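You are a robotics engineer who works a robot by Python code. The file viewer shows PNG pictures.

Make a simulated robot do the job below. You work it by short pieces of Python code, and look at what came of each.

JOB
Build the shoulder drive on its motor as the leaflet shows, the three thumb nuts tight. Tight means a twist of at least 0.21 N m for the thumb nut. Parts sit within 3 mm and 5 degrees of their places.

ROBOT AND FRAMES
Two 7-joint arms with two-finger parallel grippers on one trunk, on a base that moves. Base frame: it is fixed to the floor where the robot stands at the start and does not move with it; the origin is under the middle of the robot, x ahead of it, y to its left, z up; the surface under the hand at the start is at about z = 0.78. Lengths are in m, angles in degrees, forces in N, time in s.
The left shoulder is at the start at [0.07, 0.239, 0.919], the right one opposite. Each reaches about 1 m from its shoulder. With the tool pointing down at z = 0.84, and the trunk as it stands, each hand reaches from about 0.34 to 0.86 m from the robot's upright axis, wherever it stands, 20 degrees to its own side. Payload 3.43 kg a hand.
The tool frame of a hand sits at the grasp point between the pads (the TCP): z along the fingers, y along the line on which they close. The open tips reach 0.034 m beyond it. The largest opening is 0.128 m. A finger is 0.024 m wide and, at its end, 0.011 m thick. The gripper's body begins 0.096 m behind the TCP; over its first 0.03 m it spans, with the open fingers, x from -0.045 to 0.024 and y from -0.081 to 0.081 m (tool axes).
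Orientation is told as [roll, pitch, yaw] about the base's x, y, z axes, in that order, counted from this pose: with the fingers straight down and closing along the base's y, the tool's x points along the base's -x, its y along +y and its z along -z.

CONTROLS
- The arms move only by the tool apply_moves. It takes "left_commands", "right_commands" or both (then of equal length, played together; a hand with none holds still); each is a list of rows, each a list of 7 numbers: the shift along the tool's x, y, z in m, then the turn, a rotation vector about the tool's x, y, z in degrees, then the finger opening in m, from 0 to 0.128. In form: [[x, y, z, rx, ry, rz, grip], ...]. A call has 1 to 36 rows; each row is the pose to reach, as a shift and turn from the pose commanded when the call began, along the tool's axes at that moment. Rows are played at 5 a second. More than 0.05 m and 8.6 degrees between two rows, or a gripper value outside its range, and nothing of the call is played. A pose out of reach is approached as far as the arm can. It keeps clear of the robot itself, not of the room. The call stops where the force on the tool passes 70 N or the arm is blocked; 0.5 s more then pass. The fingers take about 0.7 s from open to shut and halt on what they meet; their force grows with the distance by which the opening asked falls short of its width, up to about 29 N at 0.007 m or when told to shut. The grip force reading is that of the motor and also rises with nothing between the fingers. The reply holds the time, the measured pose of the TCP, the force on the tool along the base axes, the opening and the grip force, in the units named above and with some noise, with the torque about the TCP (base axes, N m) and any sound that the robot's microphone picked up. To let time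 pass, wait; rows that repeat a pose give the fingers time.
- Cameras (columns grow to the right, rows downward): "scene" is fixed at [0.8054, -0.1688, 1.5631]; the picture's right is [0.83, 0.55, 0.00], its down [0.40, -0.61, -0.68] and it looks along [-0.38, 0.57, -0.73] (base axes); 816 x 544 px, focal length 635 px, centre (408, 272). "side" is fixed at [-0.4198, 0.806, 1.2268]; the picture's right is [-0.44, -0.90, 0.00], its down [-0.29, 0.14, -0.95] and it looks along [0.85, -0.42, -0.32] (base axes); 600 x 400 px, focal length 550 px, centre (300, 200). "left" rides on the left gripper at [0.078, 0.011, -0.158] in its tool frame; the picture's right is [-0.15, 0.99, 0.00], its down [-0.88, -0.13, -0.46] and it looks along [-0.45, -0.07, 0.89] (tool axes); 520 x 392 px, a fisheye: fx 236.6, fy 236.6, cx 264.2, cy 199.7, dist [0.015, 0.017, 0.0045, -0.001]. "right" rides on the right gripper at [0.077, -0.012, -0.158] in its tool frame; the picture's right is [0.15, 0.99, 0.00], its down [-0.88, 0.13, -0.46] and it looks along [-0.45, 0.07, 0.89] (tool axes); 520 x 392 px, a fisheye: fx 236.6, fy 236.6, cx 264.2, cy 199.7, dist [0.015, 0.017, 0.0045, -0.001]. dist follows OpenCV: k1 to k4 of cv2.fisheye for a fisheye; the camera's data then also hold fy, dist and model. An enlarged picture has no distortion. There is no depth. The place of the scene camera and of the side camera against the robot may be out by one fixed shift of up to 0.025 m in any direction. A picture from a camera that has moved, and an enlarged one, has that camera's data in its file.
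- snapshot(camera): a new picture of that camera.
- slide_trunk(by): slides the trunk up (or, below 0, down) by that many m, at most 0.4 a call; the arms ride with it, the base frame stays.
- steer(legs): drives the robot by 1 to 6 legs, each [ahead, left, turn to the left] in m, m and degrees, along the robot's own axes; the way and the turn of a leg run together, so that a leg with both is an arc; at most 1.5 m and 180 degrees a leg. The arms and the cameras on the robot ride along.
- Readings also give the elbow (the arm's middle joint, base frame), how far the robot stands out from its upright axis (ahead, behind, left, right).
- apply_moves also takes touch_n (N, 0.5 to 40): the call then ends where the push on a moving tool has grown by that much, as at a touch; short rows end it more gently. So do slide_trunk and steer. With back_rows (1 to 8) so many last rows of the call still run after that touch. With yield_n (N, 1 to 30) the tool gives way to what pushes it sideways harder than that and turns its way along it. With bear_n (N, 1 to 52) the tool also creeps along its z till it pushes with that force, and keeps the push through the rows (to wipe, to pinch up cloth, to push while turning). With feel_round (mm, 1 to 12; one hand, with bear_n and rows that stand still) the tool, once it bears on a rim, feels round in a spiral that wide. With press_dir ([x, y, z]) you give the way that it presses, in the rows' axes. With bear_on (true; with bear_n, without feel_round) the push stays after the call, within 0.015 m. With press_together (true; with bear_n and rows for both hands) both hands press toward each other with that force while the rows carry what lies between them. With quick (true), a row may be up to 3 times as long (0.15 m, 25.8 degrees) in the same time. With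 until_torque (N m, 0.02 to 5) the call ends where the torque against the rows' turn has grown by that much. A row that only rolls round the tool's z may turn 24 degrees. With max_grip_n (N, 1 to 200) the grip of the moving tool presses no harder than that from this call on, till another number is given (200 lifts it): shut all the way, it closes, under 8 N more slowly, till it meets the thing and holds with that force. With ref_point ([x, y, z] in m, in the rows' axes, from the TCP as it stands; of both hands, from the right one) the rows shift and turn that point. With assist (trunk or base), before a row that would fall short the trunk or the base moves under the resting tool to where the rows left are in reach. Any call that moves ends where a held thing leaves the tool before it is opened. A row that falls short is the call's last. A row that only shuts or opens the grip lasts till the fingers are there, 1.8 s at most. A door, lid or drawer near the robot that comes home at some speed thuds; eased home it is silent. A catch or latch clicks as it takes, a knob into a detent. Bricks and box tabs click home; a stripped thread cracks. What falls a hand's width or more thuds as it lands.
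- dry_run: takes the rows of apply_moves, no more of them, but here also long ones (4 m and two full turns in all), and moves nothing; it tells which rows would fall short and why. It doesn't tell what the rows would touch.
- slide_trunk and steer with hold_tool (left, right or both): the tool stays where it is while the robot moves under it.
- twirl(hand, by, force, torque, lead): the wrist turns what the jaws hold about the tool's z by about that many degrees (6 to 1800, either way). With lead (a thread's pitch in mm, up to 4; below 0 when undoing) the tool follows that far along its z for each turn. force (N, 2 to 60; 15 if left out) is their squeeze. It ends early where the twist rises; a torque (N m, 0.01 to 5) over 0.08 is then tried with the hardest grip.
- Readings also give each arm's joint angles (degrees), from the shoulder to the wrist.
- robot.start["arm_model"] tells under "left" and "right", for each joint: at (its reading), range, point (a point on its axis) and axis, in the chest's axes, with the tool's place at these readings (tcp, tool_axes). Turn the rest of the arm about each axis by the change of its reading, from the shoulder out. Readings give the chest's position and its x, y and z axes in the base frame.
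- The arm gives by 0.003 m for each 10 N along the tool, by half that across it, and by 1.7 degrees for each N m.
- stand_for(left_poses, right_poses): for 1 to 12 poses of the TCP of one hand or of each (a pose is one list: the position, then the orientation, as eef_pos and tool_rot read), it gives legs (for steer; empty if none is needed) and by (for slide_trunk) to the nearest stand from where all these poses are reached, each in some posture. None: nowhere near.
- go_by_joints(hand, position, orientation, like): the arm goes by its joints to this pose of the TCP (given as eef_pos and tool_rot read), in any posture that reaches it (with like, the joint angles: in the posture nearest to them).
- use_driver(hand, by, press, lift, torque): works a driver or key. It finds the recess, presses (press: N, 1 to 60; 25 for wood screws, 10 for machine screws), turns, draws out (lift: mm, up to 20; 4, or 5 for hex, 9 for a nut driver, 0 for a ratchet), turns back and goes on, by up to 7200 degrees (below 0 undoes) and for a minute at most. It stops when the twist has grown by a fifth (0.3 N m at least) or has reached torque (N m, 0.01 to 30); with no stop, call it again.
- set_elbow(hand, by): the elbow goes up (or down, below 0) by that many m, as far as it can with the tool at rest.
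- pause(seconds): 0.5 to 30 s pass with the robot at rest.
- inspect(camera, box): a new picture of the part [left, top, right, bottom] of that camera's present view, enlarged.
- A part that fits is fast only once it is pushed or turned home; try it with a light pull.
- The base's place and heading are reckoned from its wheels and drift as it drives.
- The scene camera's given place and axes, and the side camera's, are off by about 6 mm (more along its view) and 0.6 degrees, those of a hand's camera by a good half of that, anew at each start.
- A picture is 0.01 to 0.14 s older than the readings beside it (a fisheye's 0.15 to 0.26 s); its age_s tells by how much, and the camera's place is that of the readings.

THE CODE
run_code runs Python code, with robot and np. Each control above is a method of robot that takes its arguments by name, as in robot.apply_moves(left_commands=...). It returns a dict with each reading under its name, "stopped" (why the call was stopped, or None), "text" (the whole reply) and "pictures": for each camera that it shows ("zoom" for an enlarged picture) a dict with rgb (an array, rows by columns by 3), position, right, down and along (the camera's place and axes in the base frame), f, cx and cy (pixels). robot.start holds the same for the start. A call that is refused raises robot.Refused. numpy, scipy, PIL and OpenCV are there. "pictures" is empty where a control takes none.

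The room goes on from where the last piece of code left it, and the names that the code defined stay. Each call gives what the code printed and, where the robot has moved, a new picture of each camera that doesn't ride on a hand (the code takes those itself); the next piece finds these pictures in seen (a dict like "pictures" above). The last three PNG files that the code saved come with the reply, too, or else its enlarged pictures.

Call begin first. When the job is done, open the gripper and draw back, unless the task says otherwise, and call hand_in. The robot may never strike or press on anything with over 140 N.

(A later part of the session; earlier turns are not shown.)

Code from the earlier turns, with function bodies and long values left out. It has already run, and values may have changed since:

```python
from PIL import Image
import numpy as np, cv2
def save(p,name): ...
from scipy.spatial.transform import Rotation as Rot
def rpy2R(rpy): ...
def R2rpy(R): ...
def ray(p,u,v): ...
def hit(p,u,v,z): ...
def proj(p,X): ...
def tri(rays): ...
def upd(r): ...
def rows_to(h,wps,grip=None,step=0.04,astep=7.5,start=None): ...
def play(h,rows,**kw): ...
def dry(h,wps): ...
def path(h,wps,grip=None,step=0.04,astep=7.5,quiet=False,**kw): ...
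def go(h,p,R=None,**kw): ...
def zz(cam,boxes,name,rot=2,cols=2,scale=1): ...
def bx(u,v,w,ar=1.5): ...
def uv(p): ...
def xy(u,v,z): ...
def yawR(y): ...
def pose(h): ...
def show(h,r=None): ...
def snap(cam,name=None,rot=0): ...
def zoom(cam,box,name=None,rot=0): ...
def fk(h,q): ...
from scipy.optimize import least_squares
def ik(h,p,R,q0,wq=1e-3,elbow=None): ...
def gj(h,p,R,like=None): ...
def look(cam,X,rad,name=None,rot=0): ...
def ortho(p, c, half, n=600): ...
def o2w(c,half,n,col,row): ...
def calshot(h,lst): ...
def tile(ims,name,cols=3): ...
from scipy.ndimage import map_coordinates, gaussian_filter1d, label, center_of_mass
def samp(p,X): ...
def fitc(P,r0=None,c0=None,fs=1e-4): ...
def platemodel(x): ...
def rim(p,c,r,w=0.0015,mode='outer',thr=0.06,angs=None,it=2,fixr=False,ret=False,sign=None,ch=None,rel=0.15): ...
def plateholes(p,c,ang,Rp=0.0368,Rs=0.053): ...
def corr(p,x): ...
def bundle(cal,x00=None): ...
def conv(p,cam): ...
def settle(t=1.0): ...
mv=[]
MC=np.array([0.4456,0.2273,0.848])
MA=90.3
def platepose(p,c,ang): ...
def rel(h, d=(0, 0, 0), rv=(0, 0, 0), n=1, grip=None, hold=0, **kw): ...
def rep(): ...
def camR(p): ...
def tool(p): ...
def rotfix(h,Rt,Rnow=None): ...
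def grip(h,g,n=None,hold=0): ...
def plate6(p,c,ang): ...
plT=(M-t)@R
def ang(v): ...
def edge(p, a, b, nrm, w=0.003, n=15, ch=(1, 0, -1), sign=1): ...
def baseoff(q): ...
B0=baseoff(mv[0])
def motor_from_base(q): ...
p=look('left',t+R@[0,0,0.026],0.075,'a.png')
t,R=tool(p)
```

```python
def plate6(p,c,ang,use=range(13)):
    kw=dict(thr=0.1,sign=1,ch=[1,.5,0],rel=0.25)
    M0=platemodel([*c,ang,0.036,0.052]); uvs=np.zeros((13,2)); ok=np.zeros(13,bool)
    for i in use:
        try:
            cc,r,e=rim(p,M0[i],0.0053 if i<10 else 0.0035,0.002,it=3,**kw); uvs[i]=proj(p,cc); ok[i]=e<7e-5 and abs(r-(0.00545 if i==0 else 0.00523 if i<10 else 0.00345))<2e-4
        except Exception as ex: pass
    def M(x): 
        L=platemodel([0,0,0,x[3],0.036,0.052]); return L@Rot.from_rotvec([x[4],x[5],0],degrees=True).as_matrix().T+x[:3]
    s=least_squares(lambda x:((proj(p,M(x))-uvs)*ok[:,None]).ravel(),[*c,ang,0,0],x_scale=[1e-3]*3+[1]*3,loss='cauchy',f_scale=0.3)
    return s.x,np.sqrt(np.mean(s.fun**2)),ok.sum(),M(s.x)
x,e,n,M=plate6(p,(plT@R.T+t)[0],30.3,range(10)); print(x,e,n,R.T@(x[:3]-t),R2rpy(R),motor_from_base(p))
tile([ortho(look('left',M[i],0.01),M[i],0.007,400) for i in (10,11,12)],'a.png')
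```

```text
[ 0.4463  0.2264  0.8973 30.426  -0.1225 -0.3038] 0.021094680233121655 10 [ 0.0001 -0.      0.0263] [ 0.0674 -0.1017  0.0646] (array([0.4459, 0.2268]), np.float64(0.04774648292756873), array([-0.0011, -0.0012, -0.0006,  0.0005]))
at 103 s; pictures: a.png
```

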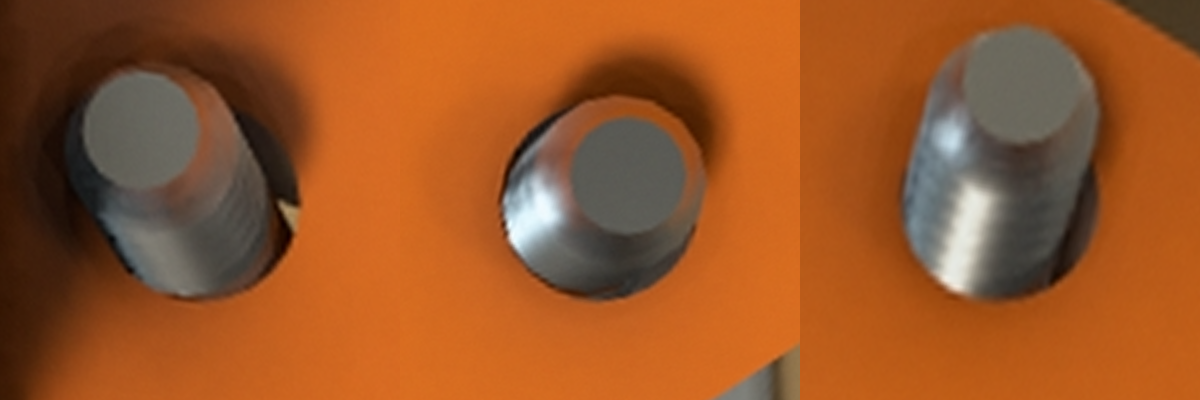

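```python
rel('left',(-0.0004,0.0004,0.0005)); settle(0.5); show('left')
r=rel('left',(0,0,-0.045),n=24,touch_n=8,yield_n=2); show('left'); settle(0.5); show('left')
t,R=pose('left'); p=look('left',t+R@[0,0,0.026],0.075,'a.png'); t,R=tool(p); print((plT@R.T+t)[0],motor_from_base(p))
look('side',[MC[0],MC[1],0.87],0.06,'b.png');
```

```text
left pos [0.4448 0.2267 0.9236] rpy [0. 0. 0.] F [-1.4 -0.5 -0.8] M [0.02 0.03 0.01] open 0.119 gf 22.8 stop None
left pos [0.4446 0.2269 0.8848] rpy [ 0.1  0.  -0. ] F [-0.3  1.3 -0.2] M [ 0.06 -0.01  0.01] open 0.119 gf 23.0 stop stopped in row 24 (left hand): the force on the tool changed by as much as was asked; the commanded pose now lies on the row's line, as far along as the tool got
left pos [0.4444 0.2269 0.8848] rpy [ 0.1  0.  -0. ] F [-0.9  0.5 -1. ] M [ 0.05  0.02 -0.03] open 0.119 gf 23.0 stop None
[0.4442 0.2254 0.8581] (array([0.4439, 0.2258]), np.float64(-0.023873241463784365), array([ 0.0009,  0.0009, -0.0016,  0.0015]))
at 110 s; pictures: scene, side, a.png, b.png
```

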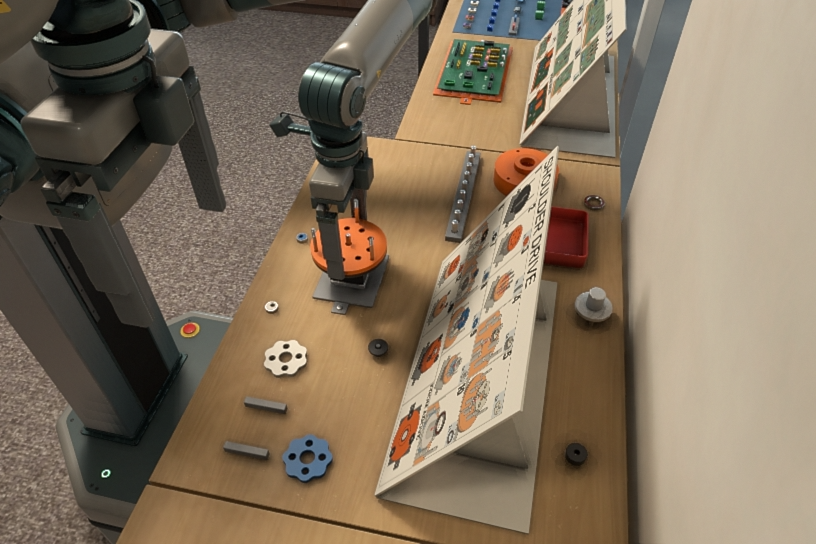

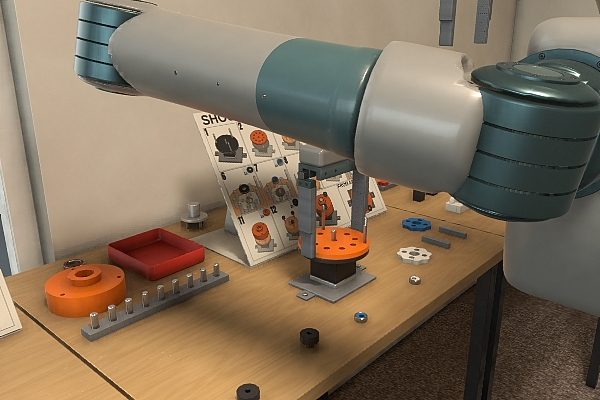

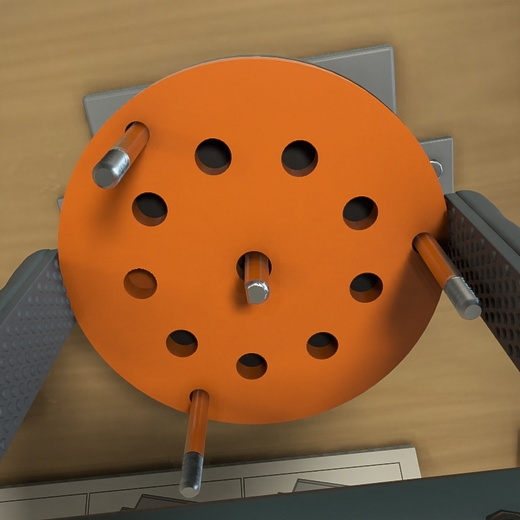

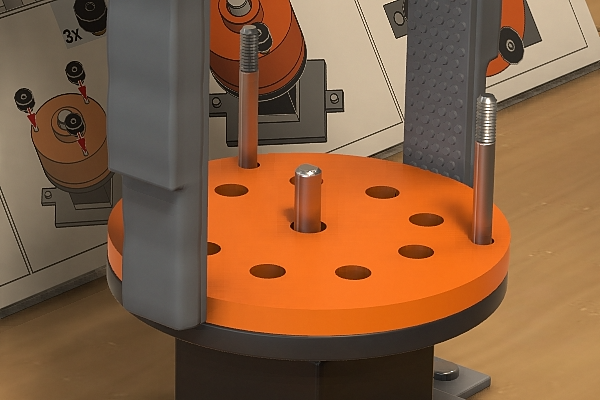

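```python
grip('left',0.128)
rel('left',(0,0,0.08),n=6); settle(); show('left')
p=look('left',[MC[0],MC[1],0.857],0.07,'a.png'); x,e,n,M=plate6(p,[0.445,0.227,0.857],30.3,range(1,10)); print(x,e,n,motor_from_base(p))
look('side',[MC[0],MC[1],0.86],0.06,'b.png');
path('left',[([0.47,0.30,1.0],yawR(0)),([0.60,0.49,0.97],yawR(0)),([0.60,0.49,0.92],yawR(0))]); settle()
rk=[look('left',[0.59,0.49,0.81],0.135,'c.png')]
```

```text
left pos [0.4451 0.2269 0.8851] rpy [ 0.1  0.1 -0. ] F [-0.6 -0.5 -0.7] M [ 0.01  0.05 -0.01] open 0.128 gf 0.1 stop None
left pos [0.4461 0.226  0.9653] rpy [ 0.1  0.1 -0. ] F [-0.5 -0.4  0.1] M [-0.01 -0.01 -0.02] open 0.128 gf 0.0 stop None
[ 0.4462  0.2265  0.858  30.3962 -0.0368 -0.0626] 0.015239551593594908 9 (array([0.4461, 0.2269]), np.float64(0.0), array([-0.0013, -0.0013, -0.0003,  0.0005]))
left pos [0.6015 0.4922 0.9193] rpy [ 0.1  0.1 -0. ] F [-0.1  0.3  0.2] M [-0.03 -0.01  0.02] open 0.128 gf 0.0 stop None
at 117 s; pictures: scene, side, a.png, b.png, c.png
```

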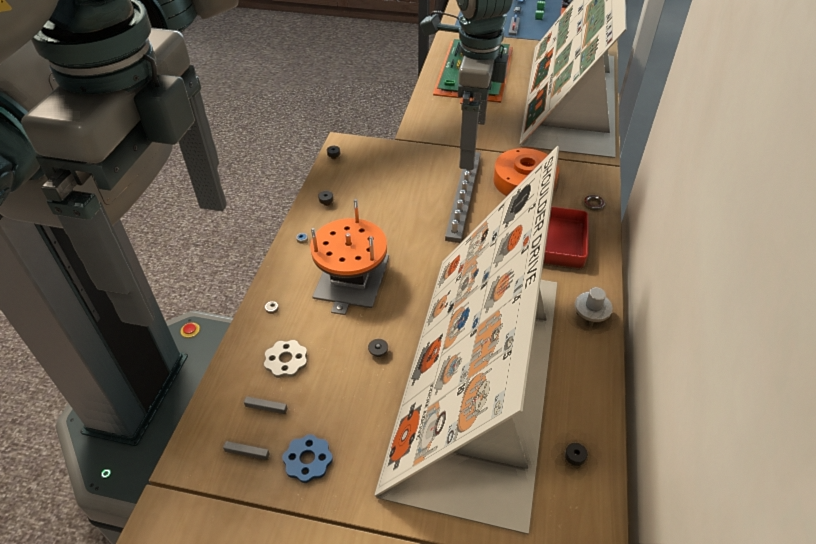

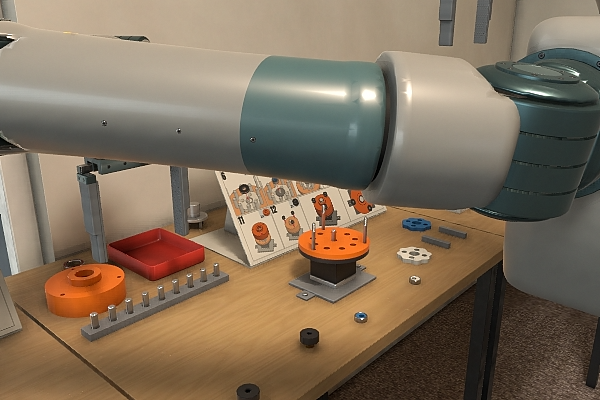

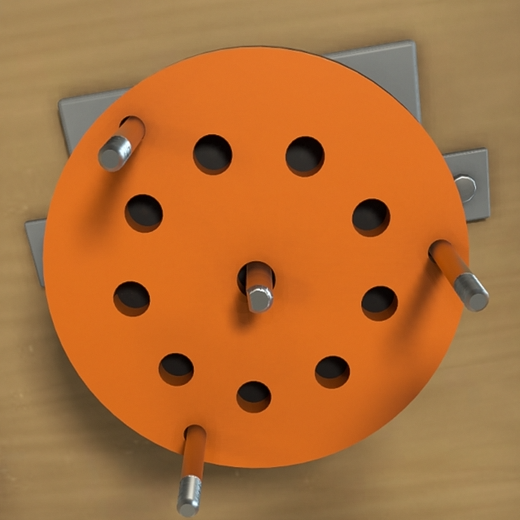

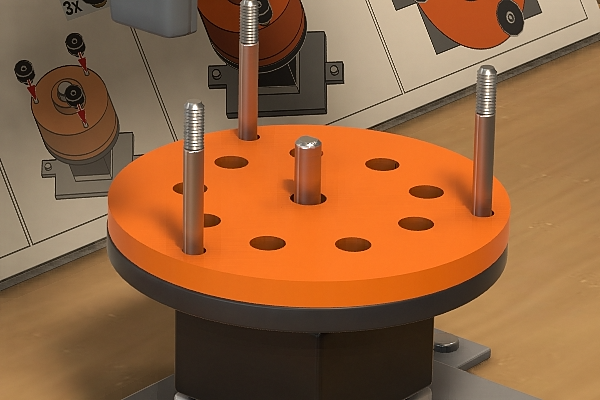

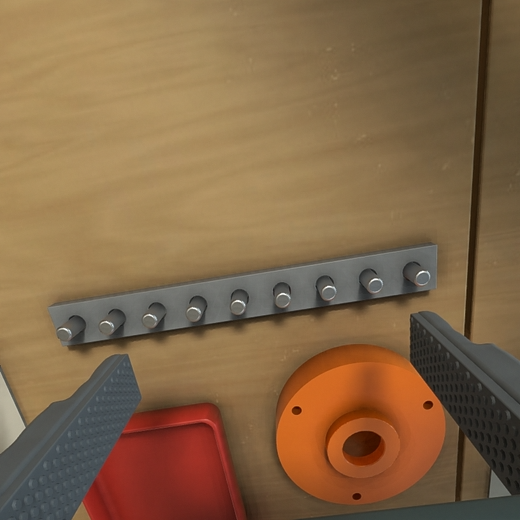

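```python
PL=np.array([0.4457,0.2268,0.858]); PA=30.4
rk.append(look('left',[0.59,0.43,0.81],0.06))
go('left',[0.59,0.41,0.89],yawR(-90),grip=0.03); settle()
rk.append(look('left',[0.59,0.43,0.81],0.06))
snap('left','b.png')
tile([q['rgb'] for q in rk[1:]]+[ortho(q,[0.59,0.43,0.812],0.06,520) for q in rk[1:]],'a.png',2)
```

```text
left pos [0.5887 0.41   0.8894] rpy [  0.4  -0.1 -90.2] F [-0.4  1.2  0.6] M [ 0.02  0.   -0.02] open 0.0301 gf 0.0 stop None
at 121 s; pictures: scene, side, b.png, a.png
```

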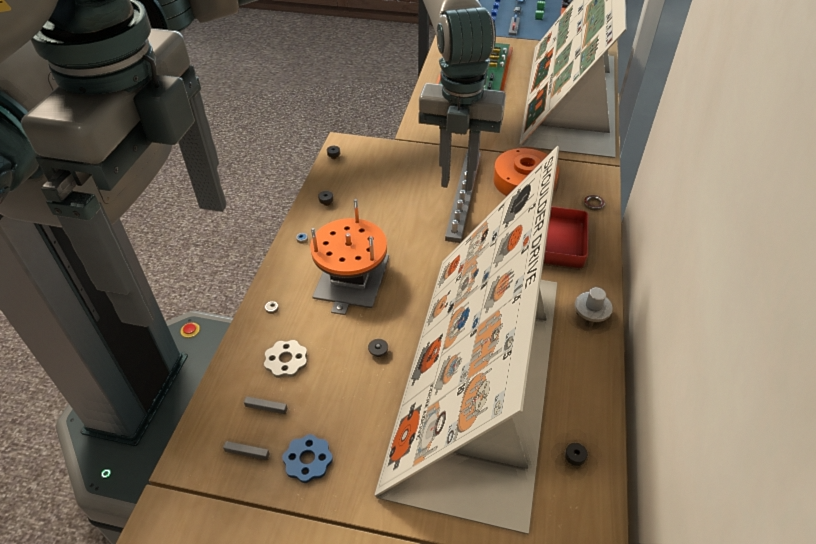

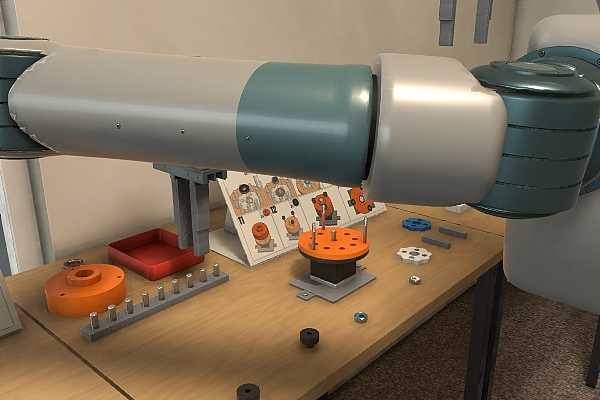

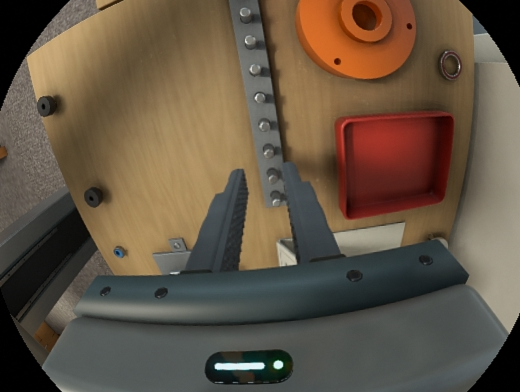

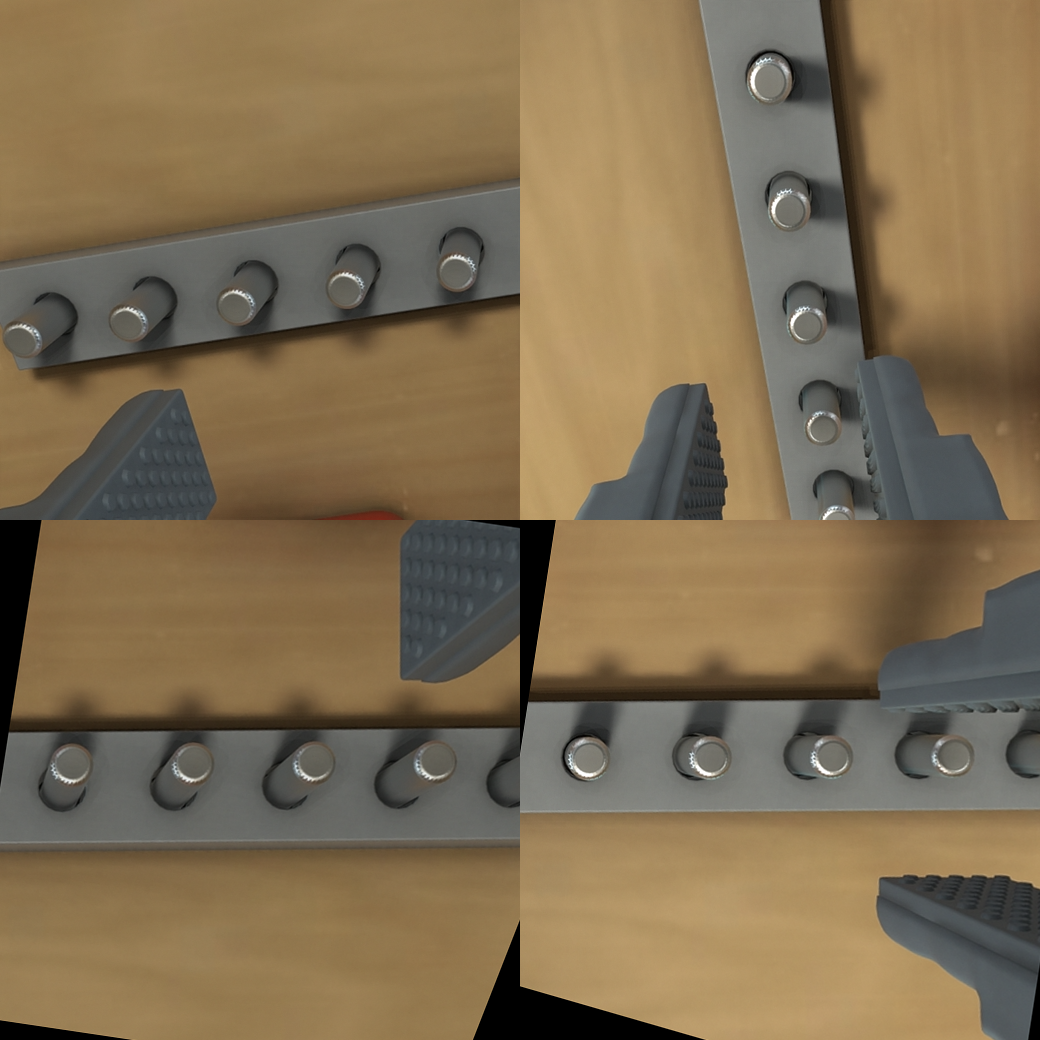

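```python
def flatdisc(p,c,r,search=0.004):
    # centre of an even, flat disc of radius r at height c[2]
    half=search+r+0.002; n=int(2*half/1e-4)+1
    im=ortho(p,c,half,n).astype(np.float32); im=cv2.GaussianBlur(im,(0,0),1.2)
    gx=cv2.Sobel(im,cv2.CV_32F,1,0)/8; gy=cv2.Sobel(im,cv2.CV_32F,0,1)/8; g=np.minimum(np.sqrt((gx**2+gy**2).sum(-1)),6)
    k=int(r/1e-4)+6; yy,xx=np.mgrid[-k:k+1,-k:k+1]; rr=np.hypot(xx,yy)*1e-4
    ring=(np.abs(rr-r-1e-4)<2e-4)*1.; ins=(rr<r-3e-4)*1.
    s=cv2.filter2D(g,-1,ring/ring.sum()-3*ins/ins.sum()); m=int((r+0.002)/1e-4); s2=s[m:-m,m:-m]
    j,i=np.unravel_index(np.argmax(s2),s2.shape); c0=o2w(c,half,n,i+m,j+m)
    cc,r2,e=rim(p,c0,r,0.0007,mode='inner',thr=0.1,rel=0.2)
    return cc,r2,e,s2.max()
for q in rk[1:]:
    for k in range(1,5):
        print(k,flatdisc(q,[0.595,0.3617+0.028*k,0.812],0.0039))
```

```text
1 (array([0.5946, 0.3888, 0.812 ]), np.float64(0.003852554729820646), np.float64(9.652664757392828e-05), np.float32(1.9977324))
2 (array([0.5943, 0.4169, 0.812 ]), np.float64(0.0038151067129981353), np.float64(7.278764208587855e-05), np.float32(1.6185337))
3 (array([0.5941, 0.4451, 0.812 ]), np.float64(0.0037954663261016244), np.float64(7.764480026075239e-05), np.float32(1.3331091))
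4 (array([0.5939, 0.4732, 0.812 ]), np.float64(0.003770990085024006), np.float64(9.336385404830555e-05), np.float32(1.1670352))
1 (array([0.5964, 0.3897, 0.812 ]), np.float64(0.004126692991124858), np.float64(0.00015448796747765704), np.float32(-1.317855))
2 (array([0.5957, 0.4172, 0.812 ]), np.float64(0.004055166941638417), np.float64(8.567146694198969e-05), np.float32(-0.4386904))
3 (array([0.5951, 0.4461, 0.812 ]), np.float64(0.0034718600996250038), np.float64(7.283371849452756e-05), np.float32(-0.99448293))
4 (array([0.5948, 0.4744, 0.812 ]), np.float64(0.0034498741786484232), np.float64(0.00011166264156437194), np.float32(-0.75838953))
at 121 s; pictures: none, as the robot has not moved
```

```python
def fine(h,P,R,tol=0.0008,n=3,t=0.8,grip=None):
    P=np.array(P,float)
    for i in range(n):
        p,Rn=pose(h); d=P-p
        if np.abs(d).max()<tol and np.abs(rotfix(h,R)).max()<0.5: break
        rel(h,d*0.85,rotfix(h,R)*0.7,n=max(1,int(np.ceil(np.linalg.norm(d)/0.02))),grip=grip); settle(t)
def pickpin(k):
    P=np.array([0.5950,0.3615+0.028*k,0.833]); R=yawR(-90)
    go('left',P+[0,0,0.022],R,grip=0.026,quiet=True); settle(0.6); fine('left',P+[0,0,0.022],R,n=2)
    r=rel('left',P-pose('left')[0],n=4,touch_n=4); settle(0.5); show('left')
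    assert not r['stopped']
    grip('left',0.0,20,hold=1)
    r=rel('left',(0,0,0.03),n=6); settle(0.6); show('left')
pickpin(0)
t,R=pose('left'); p=look('left',t+R@[0,0,0.03],0.025,'a.png')
tile([look('side',t+R@[0,0,0.045],0.04)['rgb'],look('scene',t+R@[0,0,0.045],0.04)['rgb']],'b.png')
```

```text
left pos [0.5951 0.3614 0.8335] rpy [ -0.2   0.1 -90. ] F [-0.1  0.1 -0.4] M [-0.01  0.03 -0.01] open 0.0262 gf 0.1 stop None
left pos [0.5952 0.3617 0.8336] rpy [ -0.2   0.1 -90. ] F [ 0.2  0.2 -0.6] M [-0.03 -0.05 -0.01] open 0.009 gf 20.7 stop None
left pos [0.5918 0.3603 0.8634] rpy [ -0.3   0.2 -90. ] F [-0.1 -0.5  0.7] M [ 0.01 -0.   -0.01] open 0.0087 gf 20.4 stop None
at 128 s; pictures: scene, side, a.png, b.png
```

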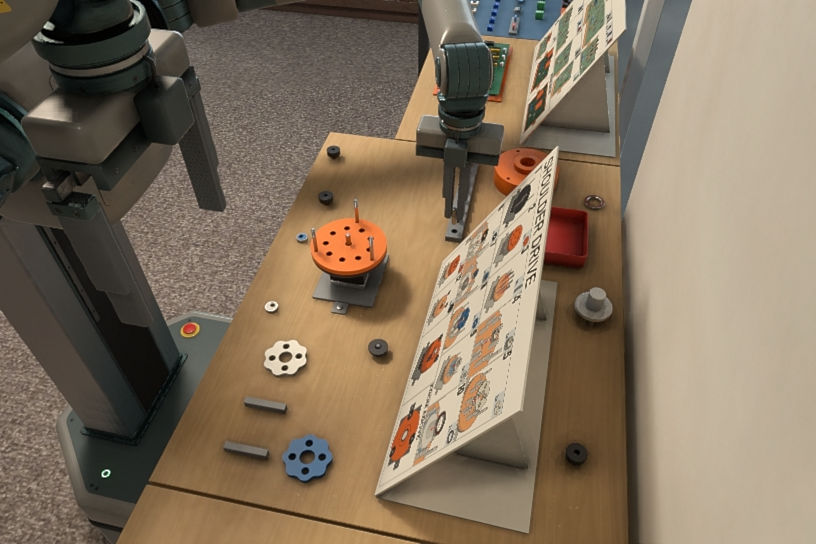

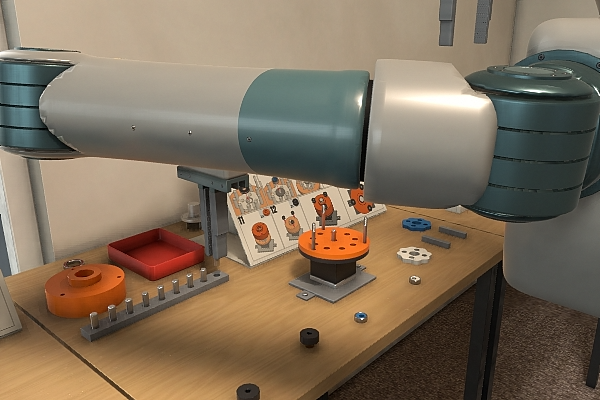

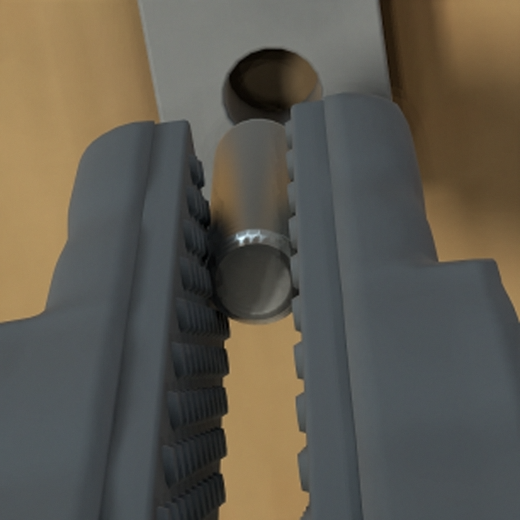

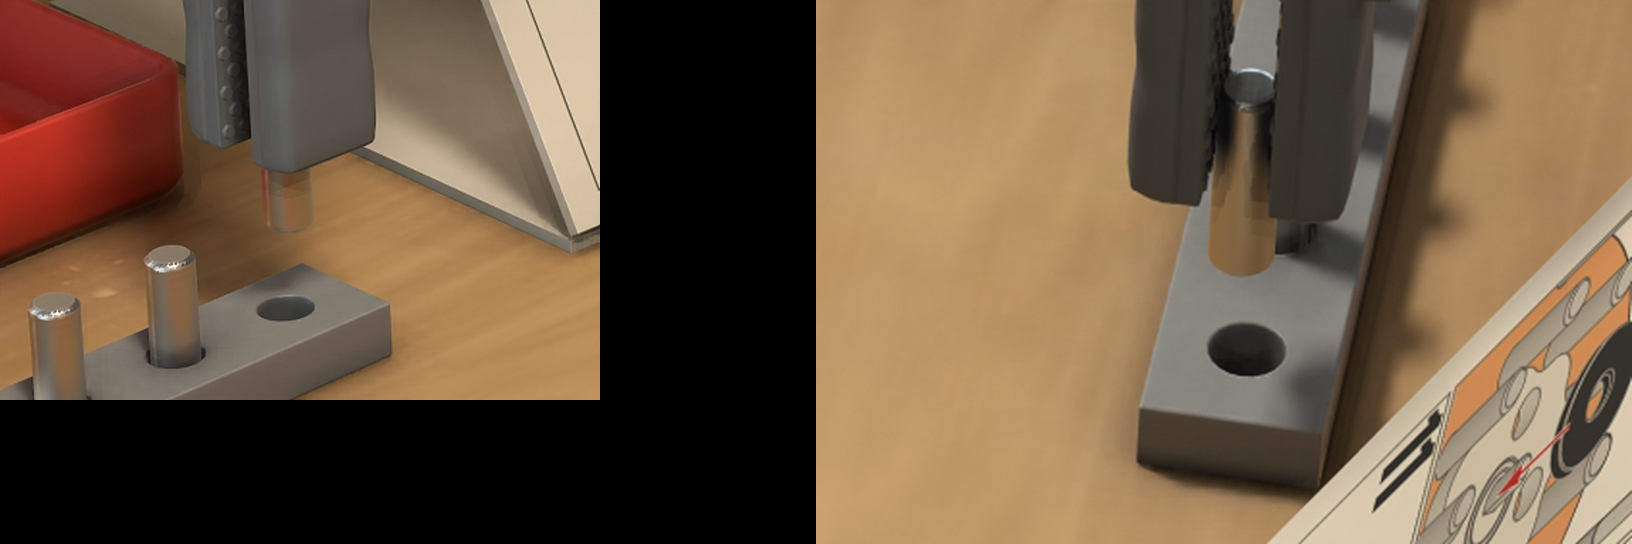

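```python
def circ(c,r,n=60,a0=0,a1=360):
    a=np.radians(np.linspace(a0,a1,n)); return np.array(c,float)+np.stack([r*np.cos(a),r*np.sin(a),0*a],1)
def overlay(p,curves,scale=2,crop=None):
    im=cv2.resize(p['rgb'],None,fx=scale,fy=scale,interpolation=cv2.INTER_CUBIC).copy()
    cols=[(0,255,0),(255,0,255),(0,255,255),(255,255,0),(255,0,0)]
    for i,X in enumerate(curves):
        q=proj(p,np.atleast_2d(X))*scale-0.5
        for w in q: cv2.circle(im,(int(round(w[0]*8)),int(round(w[1]*8))),8,cols[i%5],-1,cv2.LINE_AA,3)
    return im
def pininhand(p,zt=0.022):
    t,R=tool(p); yaw=ang(R[:,0])
    c=t+R@[0,0,zt+0.029]
    cb,rb,eb,Pb=rim(p,c,0.005,0.0025,mode='max',thr=0.03,angs=yaw+np.linspace(-60,60,25),it=3,fixr=True,ret=True)
    c=t+R@[0,0,zt+0.001]
    ct,rt,et,Pt=rim(p,c,0.005,0.0025,mode='max',thr=0.03,angs=yaw+180+np.linspace(-45,45,25),it=3,fixr=True,ret=True,sign=1,ch=[1,.5,0])
    return R.T@(cb-t),R.T@(ct-t),eb,et,[circ(cb,0.005,30),circ(ct,0.005,30)]
b,tp,eb,et,cv_=pininhand(p); print(b*1e3,tp*1e3,eb,et)
Image.fromarray(overlay(p,cv_)).save('a.png')
```

```text
[ 0.606   0.2533 51.0011] [-0.6125 -0.927  23.0015] 5.527772262148463e-05 0.0001660223779893985
at 128 s; pictures: a.png
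```

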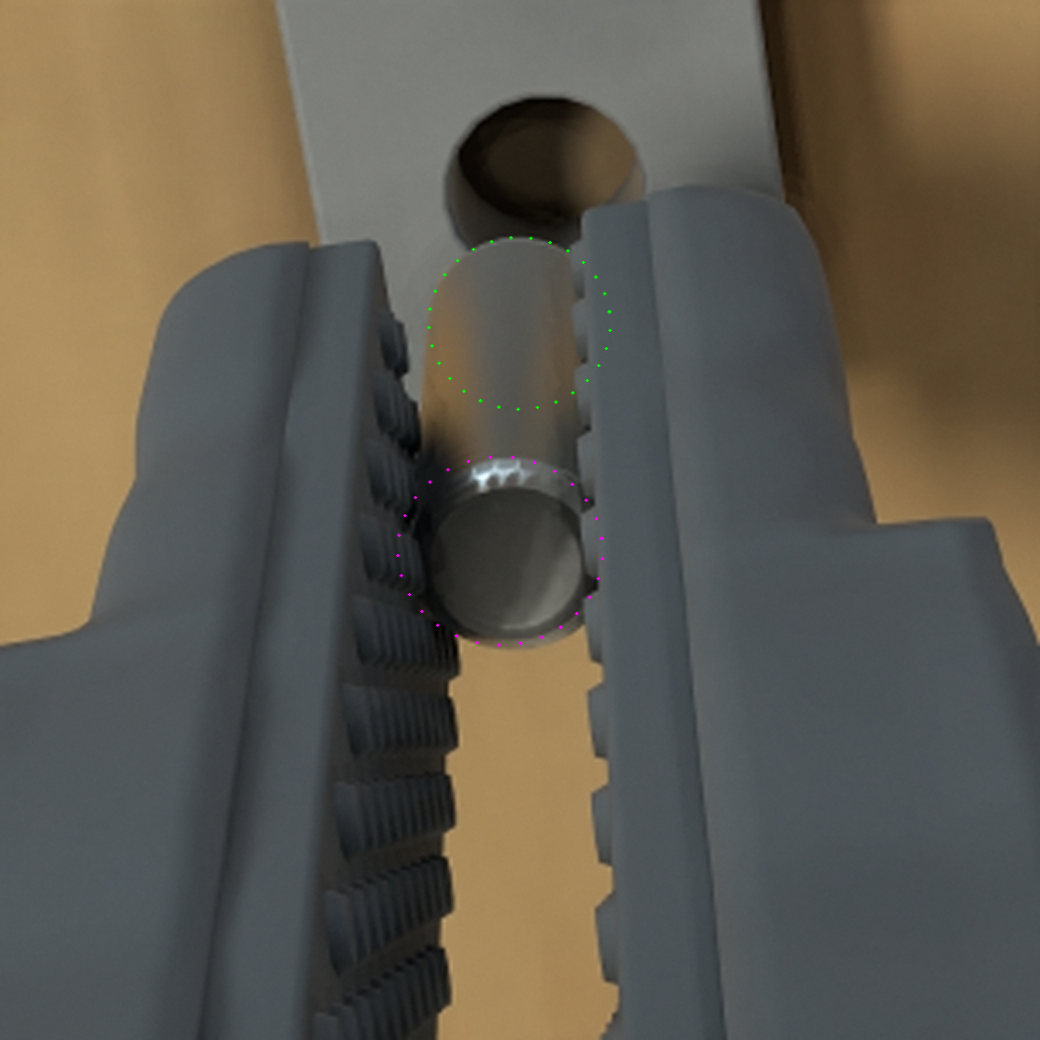

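```python
def cmodel(cs,r,n=36,a0=0,a1=360):
    a=np.radians(np.linspace(a0,a1,n,endpoint=(a1-a0)<360)); N=np.stack([np.cos(a),np.sin(a),0*a],1)
    return np.concatenate([np.array(c,float)+r*N for c in cs]),np.concatenate([N for c in cs])
def efit(p,P,N,c,a=0.,ch=(1,.5,0),sign=1,search=0.003,asearch=0,freez=True,freea=True,thr=8,clip=40,zs=0.001):
    # P,N: model points and normals about the origin; c, a: first guess of place and turn
    c=np.array(c,float); ch=np.array(ch,float)
    def tf(x):
        Rz=Rot.from_euler('z',x[3],degrees=True).as_matrix(); return P@Rz.T+x[:3],N@Rz.T
    def val(X):
        I=samp(p,X); return I@ch/np.linalg.norm(ch)
    x=np.r_[c,a]
    if search>0:
        g=np.arange(-search,search+1e-9,2.5e-4); D=np.stack(np.meshgrid(g,g,indexing='ij'),-1).reshape(-1,2); D=np.c_[D,np.zeros(len(D))]
        best=-1e9
        for aa in (np.arange(-asearch,asearch+1e-6,1.0) if asearch else [0]):
            X,Nn=tf(np.r_[c,a+aa]); st=max(1,len(X)//200); X=X[::st];Nn=Nn[::st]
            dv=val(X[None]+D[:,None]+3e-4*Nn)-val(X[None]+D[:,None]-3e-4*Nn); dv=np.abs(dv) if sign==0 else dv*sign
            sc_=np.clip(dv,-clip/2,clip).mean(1); j=np.argmax(sc_)
            if sc_[j]>best: best=sc_[j]; x=np.r_[c+D[j],a+aa]
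    for w in (8e-4,5e-4,4e-4):
        X,Nn=tf(x); s=np.arange(-w-2e-4,w+2e-4,4e-5); I=val(X[:,None]+s[None,:,None]*Nn[:,None]); g=gaussian_filter1d(I,2.5,axis=1,order=1)*10; g=np.abs(g) if sign==0 else g*sign
        j=np.argmax(g[:,4:-4],1)+4; gm=g[np.arange(len(j)),j]; ok=(gm>thr)&(j>4)&(j<len(s)-5)
        E=(X+s[j][:,None]*Nn)[ok]; o=p['position']
        def res(y):
            X2,N2=tf(y); X2=X2[ok]; E2=o+(E-o)*((X2[:,2]-o[2])/(E[:,2]-o[2]))[:,None]
            return np.r_[((E2-X2)*N2[ok]).sum(1)/8e-5,(y[2]-c[2])/(zs if freez else 1e-6)*2,(y[3]-x0a)/(3 if freea else 1e-3)]
        x0a=x[3] if freea else a
        sl=least_squares(res,x,x_scale=[1e-3]*3+[1],loss='cauchy'); x=sl.x
    inl=np.abs(sl.fun[:-2])<1.5
    return x,int(inl.sum()),float(np.median(np.abs(sl.fun[:-2]))*8e-2),tf(x)[0]
HA=np.arange(9)*40.
HC=np.stack([0.036*np.cos(np.radians(HA)),0.036*np.sin(np.radians(HA)),0*HA],1)
def fitplate(p,holes=range(9)):
    P,N=cmodel(HC[list(holes)],0.00523); P2,N2=cmodel([[0,0,0]],0.00545); P3,N3=cmodel([[0,0,0]],0.06,90)
    keep=((p['position']-PL-P3@Rot.from_euler('z',PA,degrees=True).as_matrix().T)*(N3@Rot.from_euler('z',PA,degrees=True).as_matrix().T)).sum(1)<-0.002
    return efit(p,np.r_[P,P2,P3[keep]],np.r_[N,N2,-N3[keep]],PL,PA,ch=(1,0,-.6))
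def holepos(k,x=None):
    x=np.r_[PL,PA] if x is None else x; a=np.radians(x[3]+40*k); return x[:3]+0.036*np.array([np.cos(a),np.sin(a),0])
STUD=[np.array([0.052*np.cos(np.radians(MA+120*i)),0.052*np.sin(np.radians(MA+120*i))]) for i in range(3)]
def clear(c,yaw,opn,obst,th=0.013,hw=0.0125):
    R=yawR(yaw)[:2,:2]; m=1
    for o,r in obst:
        q=np.abs(R.T@(o-c)); dx=max(q[0]-hw,0); dy=max(opn/2-q[1],q[1]-opn/2-th,0); m=min(m,np.hypot(dx,dy)-r)
    return m
PY={}
for k in range(9):
    c=(holepos(k)-PL)[:2]; ob=[((holepos(j)-PL)[:2],0.005) for j in range(9) if j!=k]+[(s,0.003) for s in STUD]+[(np.zeros(2),0.004)]
    ys=np.arange(-130,50,2.); cl=[clear(c,y,0.016,ob) for y in ys]; PY[k]=ys[np.argmax(cl)]; print(k,PA+40*k,PY[k],round(max(cl)*1e3,1))
pinb=b.copy()
def carrypin(k):
    R=yawR(PY[k]); H=holepos(k); p0,R0_=pose('left')
    path('left',[([p0[0]-0.01,p0[1],0.97],R0_),([H[0],H[1],0.97],R),(H+[0,0,0.052+0.012]-R@[pinb[0],pinb[1],0],R)],step=0.035,quiet=True); settle(0.8); show('left')
carrypin(0)
p=look('left',holepos(0)*0.4+PL*0.6,0.06); x,n,e,X=fitplate(p); print(x,n,e)
Image.fromarray(overlay(p,[X])).save('a.png')
```

```text
0 30.4 -60.0 5.6
1 70.4 -28.0 3.9
2 110.4 30.0 3.9
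3 150.4 -120.0 5.6
4 190.4 -88.0 3.9
5 230.4 -30.0 3.9
6 270.4 0.0 5.6
7 310.4 32.0 3.9
8 350.4 -90.0 3.9
left pos [0.4783 0.2449 0.9237] rpy [  0.   -0.1 -59.9] F [-0.3  0.3 -0.4] M [-0.   -0.01 -0.01] open 0.0087 gf 20.2 stop None
[ 0.4445  0.2281  0.8586 30.341 ] 296 0.037649450554482405
at 132 s; pictures: scene, side, a.png
```

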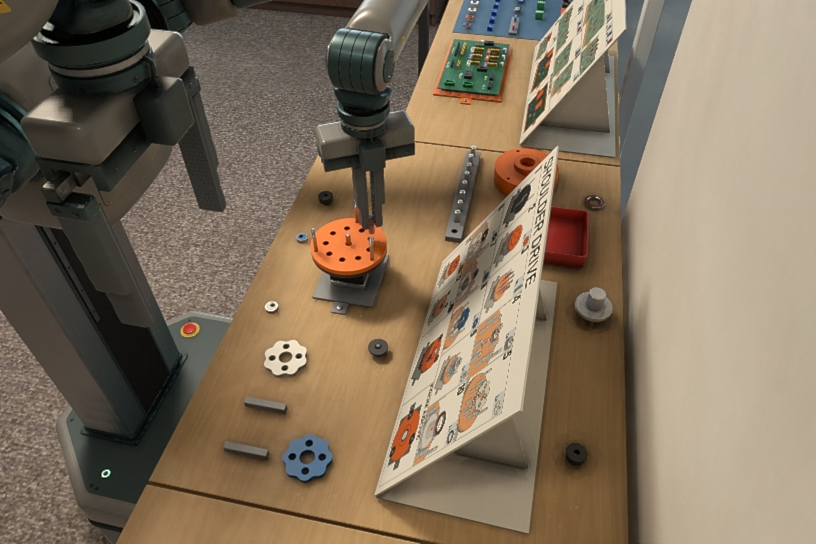

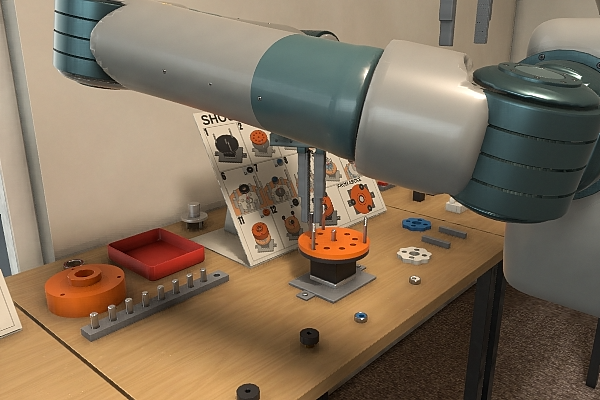

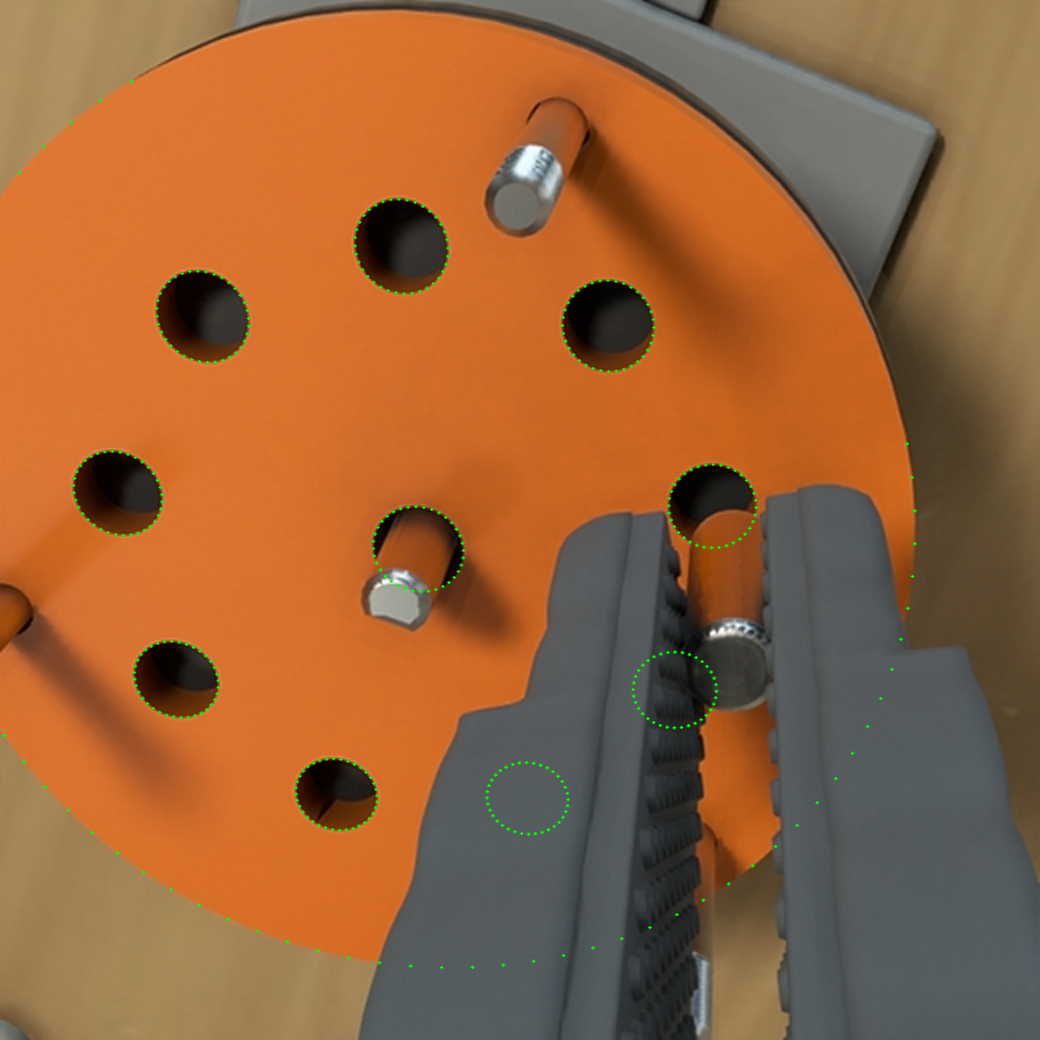

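```python
def servo(h,measure,Rt,tol=0.00035,ztol=0.0015,n=8,verbose=True,t=0.7):
    # measure() -> (error vector to be moved, tool R, yaw error or None)
    for it in range(n):
        d,R,dy=measure(); d=np.array(d,float)
        if verbose: print('  err',(d*1e3).round(2),None if dy is None else round(dy,2),R2rpy(R).round(1))
        if np.linalg.norm(d[:2])<tol and abs(d[2])<ztol and (dy is None or abs(dy)<0.5): return True,d
        if it==n-1: break
        rv=rotfix(h,Rt if dy is None else Rot.from_euler('z',R2rpy(R)[2]+dy-R2rpy(Rt)[2],degrees=True).as_matrix()@Rt,R); rv[np.abs(rv)<0.35]=0
        if abs(d[2])<ztol*0.7: d[2]=0
        rel(h,d*[0.8,0.8,0.9],rv*0.7,n=1 if np.linalg.norm(d)<0.006 else 2); settle(t)
    return False,d
LAST={}
def mpin(k,hover=0.003):
    def f():
        p=look('left',holepos(k)*0.5+PL*0.5,0.055); x,n,e,X=fitplate(p); t,R=tool(p); LAST.update(p=p,x=x,X=X,n=n)
        assert n>60,n
        B=t+R@(pinb+[0,0,0.001]); return holepos(k,x)+[0,0,hover]-B,R,None
    return f
ok,d=servo('left',mpin(0),yawR(PY[0]))
r=rel('left',(0,0,-0.014),n=10,touch_n=4); show('left'); settle(0.5)
print(mpin(0,0)()[0]*1e3)
Image.fromarray(overlay(LAST['p'],[LAST['X']])).save('a.png')
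tile([look('side',holepos(0),0.04)['rgb'],look('scene',holepos(0),0.04)['rgb']],'b.png')
```

```text
err [ -2.48  -0.76 -10.76] None [ -0.   -0.2 -59.9]
  err [-1.22 -0.32 -0.22] None [ -0.   -0.  -59.9]
  err [-0.05  0.05 -0.2 ] None [ -0.1  -0.2 -59.9]
left pos [0.4755 0.2446 0.9026] rpy [  0.   -0.1 -59.9] F [ 0.3  1.3 -0.7] M [0.01 0.03 0.01] open 0.0087 gf 20.2 stop stopped in row 10 (left hand): the force on the tool changed by as much as was asked; the commanded pose now lies on the row's line, as far along as the tool got
[0.227  0.0429 6.7804]
at 138 s; pictures: scene, side, a.png, b.png
```

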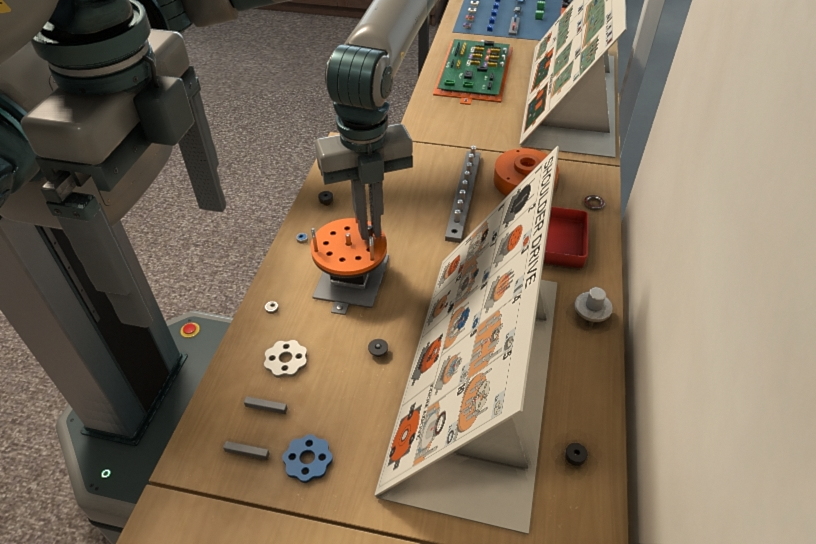

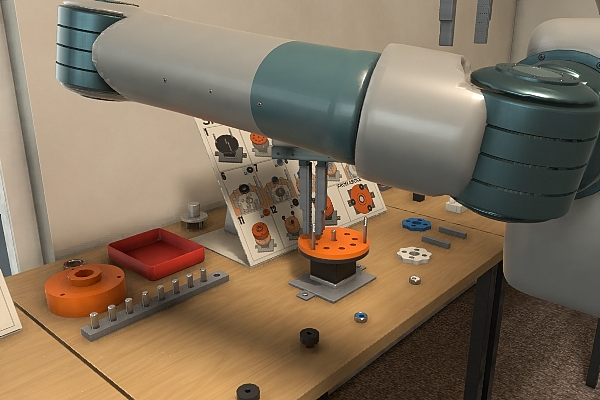

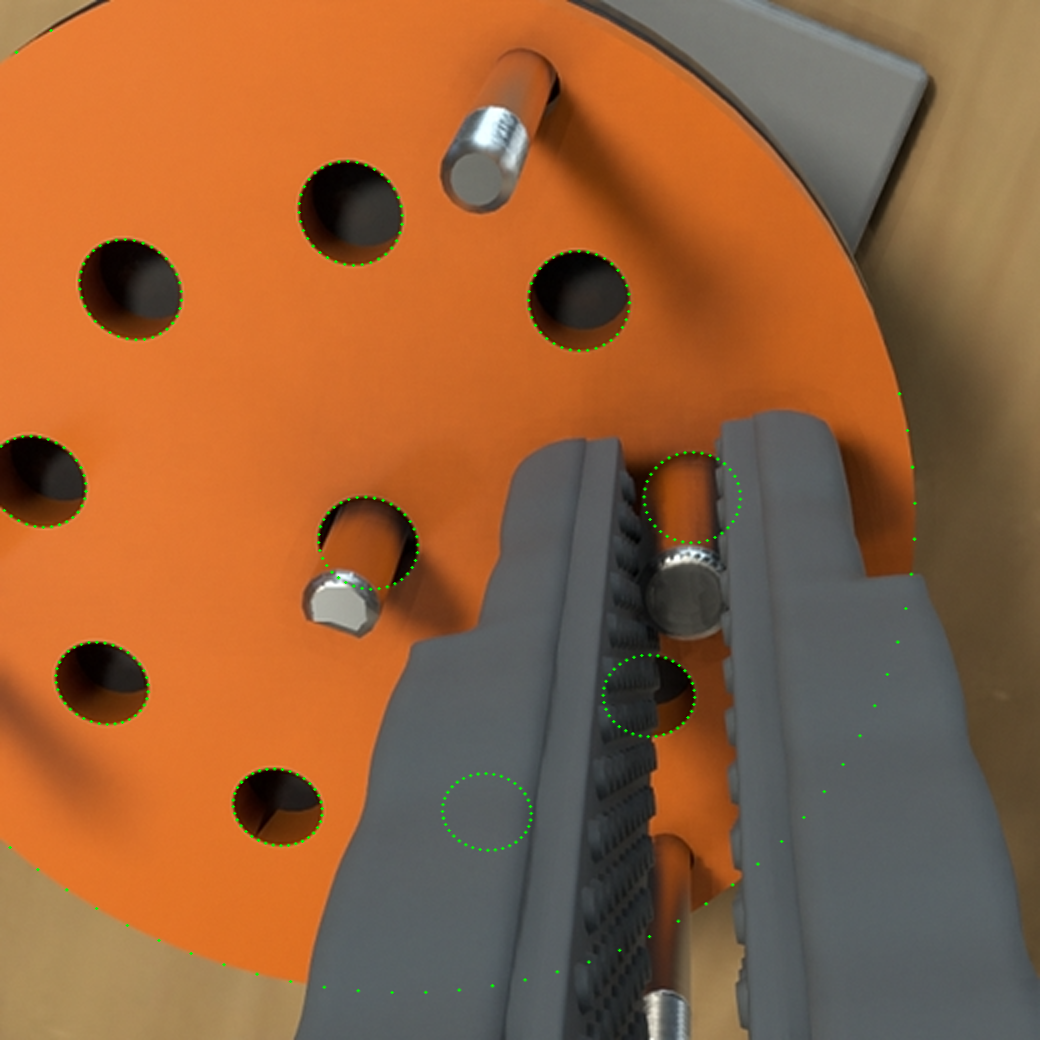

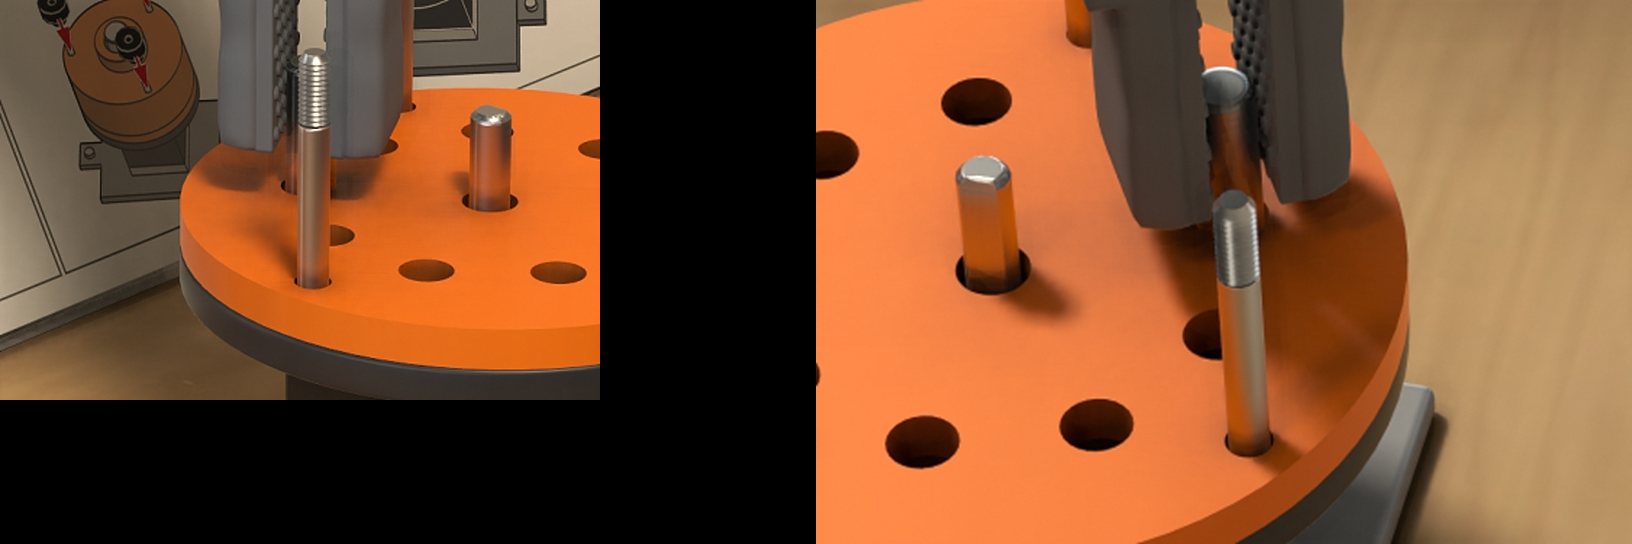

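```python
def release_up(opn=0.017,up=0.07):
    grip('left',opn); r=rel('left',(0,0,0.02),n=4,touch_n=6); assert not r['stopped'],r['stopped']; rel('left',(0,0,up-0.02),n=2)
def to_rack(k):
    p0,R=pose('left'); P=np.array([0.5950,0.3615+0.028*k,0.833])
    path('left',[([p0[0],p0[1],0.97],R),([P[0]-0.01,P[1]+0.01,0.95],yawR(-90))],grip=0.026,quiet=True)
def measure_pin():
    global pinb
    t,R=pose('left'); p=look('left',t+R@[0,0,0.03],0.025); b,tp,eb,et,cv_=pininhand(p); print('pin in hand',b*1e3,tp*1e3,round(eb*1e3,2),round(et*1e3,2)); pinb=b.copy(); return overlay(p,cv_,1)
def insertpin(k):
    ok,d=servo('left',mpin(k),yawR(PY[k]))
    r=rel('left',(0,0,-0.014),n=10,touch_n=4); show('left'); settle(0.5)
    d=mpin(k,0)()[0]; print('after',d*1e3); return d[2]
release_up(); settle(0.6)
ims=[look('left',PL,0.065)['rgb'],look('side',PL+[0,0,0.01],0.05)['rgb']]
to_rack(1); pickpin(1); ims.append(measure_pin()); carrypin(1); dep=insertpin(1)
ims.append(overlay(LAST['p'],[LAST['X']],1)); tile(ims,'a.png',2)
```

```text
left pos [0.4752 0.2443 0.9029] rpy [  0.   0. -60.] F [ 0.1 -0.6  0.3] M [ 0.01 -0.    0.01] open 0.0167 gf 0.0 stop None
left pos [0.5972 0.3873 0.8337] rpy [  0.3  -0.1 -90. ] F [ 0.4  0.3 -0.2] M [0.01 0.04 0.  ] open 0.0257 gf 0.0 stop None
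left pos [0.5967 0.3881 0.8324] rpy [ -0.3   0.  -89.9] F [-4.2 -0.4 -0.6] M [ 0.02  0.2  -0.02] open 0.009 gf 18.4 stop None
left pos [0.5953 0.3884 0.8634] rpy [  0.   0. -90.] F [-0.4 -0.4 -0.6] M [-0.02  0.03  0.01] open 0.009 gf 18.1 stop None
pin in hand [ 2.0225 -0.178  51.0007] [ 1.0262 -0.5864 23.0007] 0.02 0.06
left pos [0.4633 0.26   0.923 ] rpy [ -0.4   0.  -28.1] F [ 0.7  1.1 -0.4] M [-0.02 -0.02 -0.02] open 0.009 gf 18.5 stop None
  err [ -2.62   0.32 -10.81] None [ -0.3   0.1 -28. ]
  err [-0.15 -0.14 -0.45] None [ -0.3   0.1 -28.1]
left pos [0.4597 0.2603 0.9034] rpy [ -0.3   0.  -28.1] F [-0.6 -0.3  0.2] M [ 0.03 -0.02  0.  ] open 0.009 gf 18.0 stop stopped in row 10 (left hand): the force on the tool changed by as much as was asked; the commanded pose now lies on the row's line, as far along as the tool got
after [0.6502 0.3573 6.7878]
at 162 s; pictures: scene, side, a.png
```

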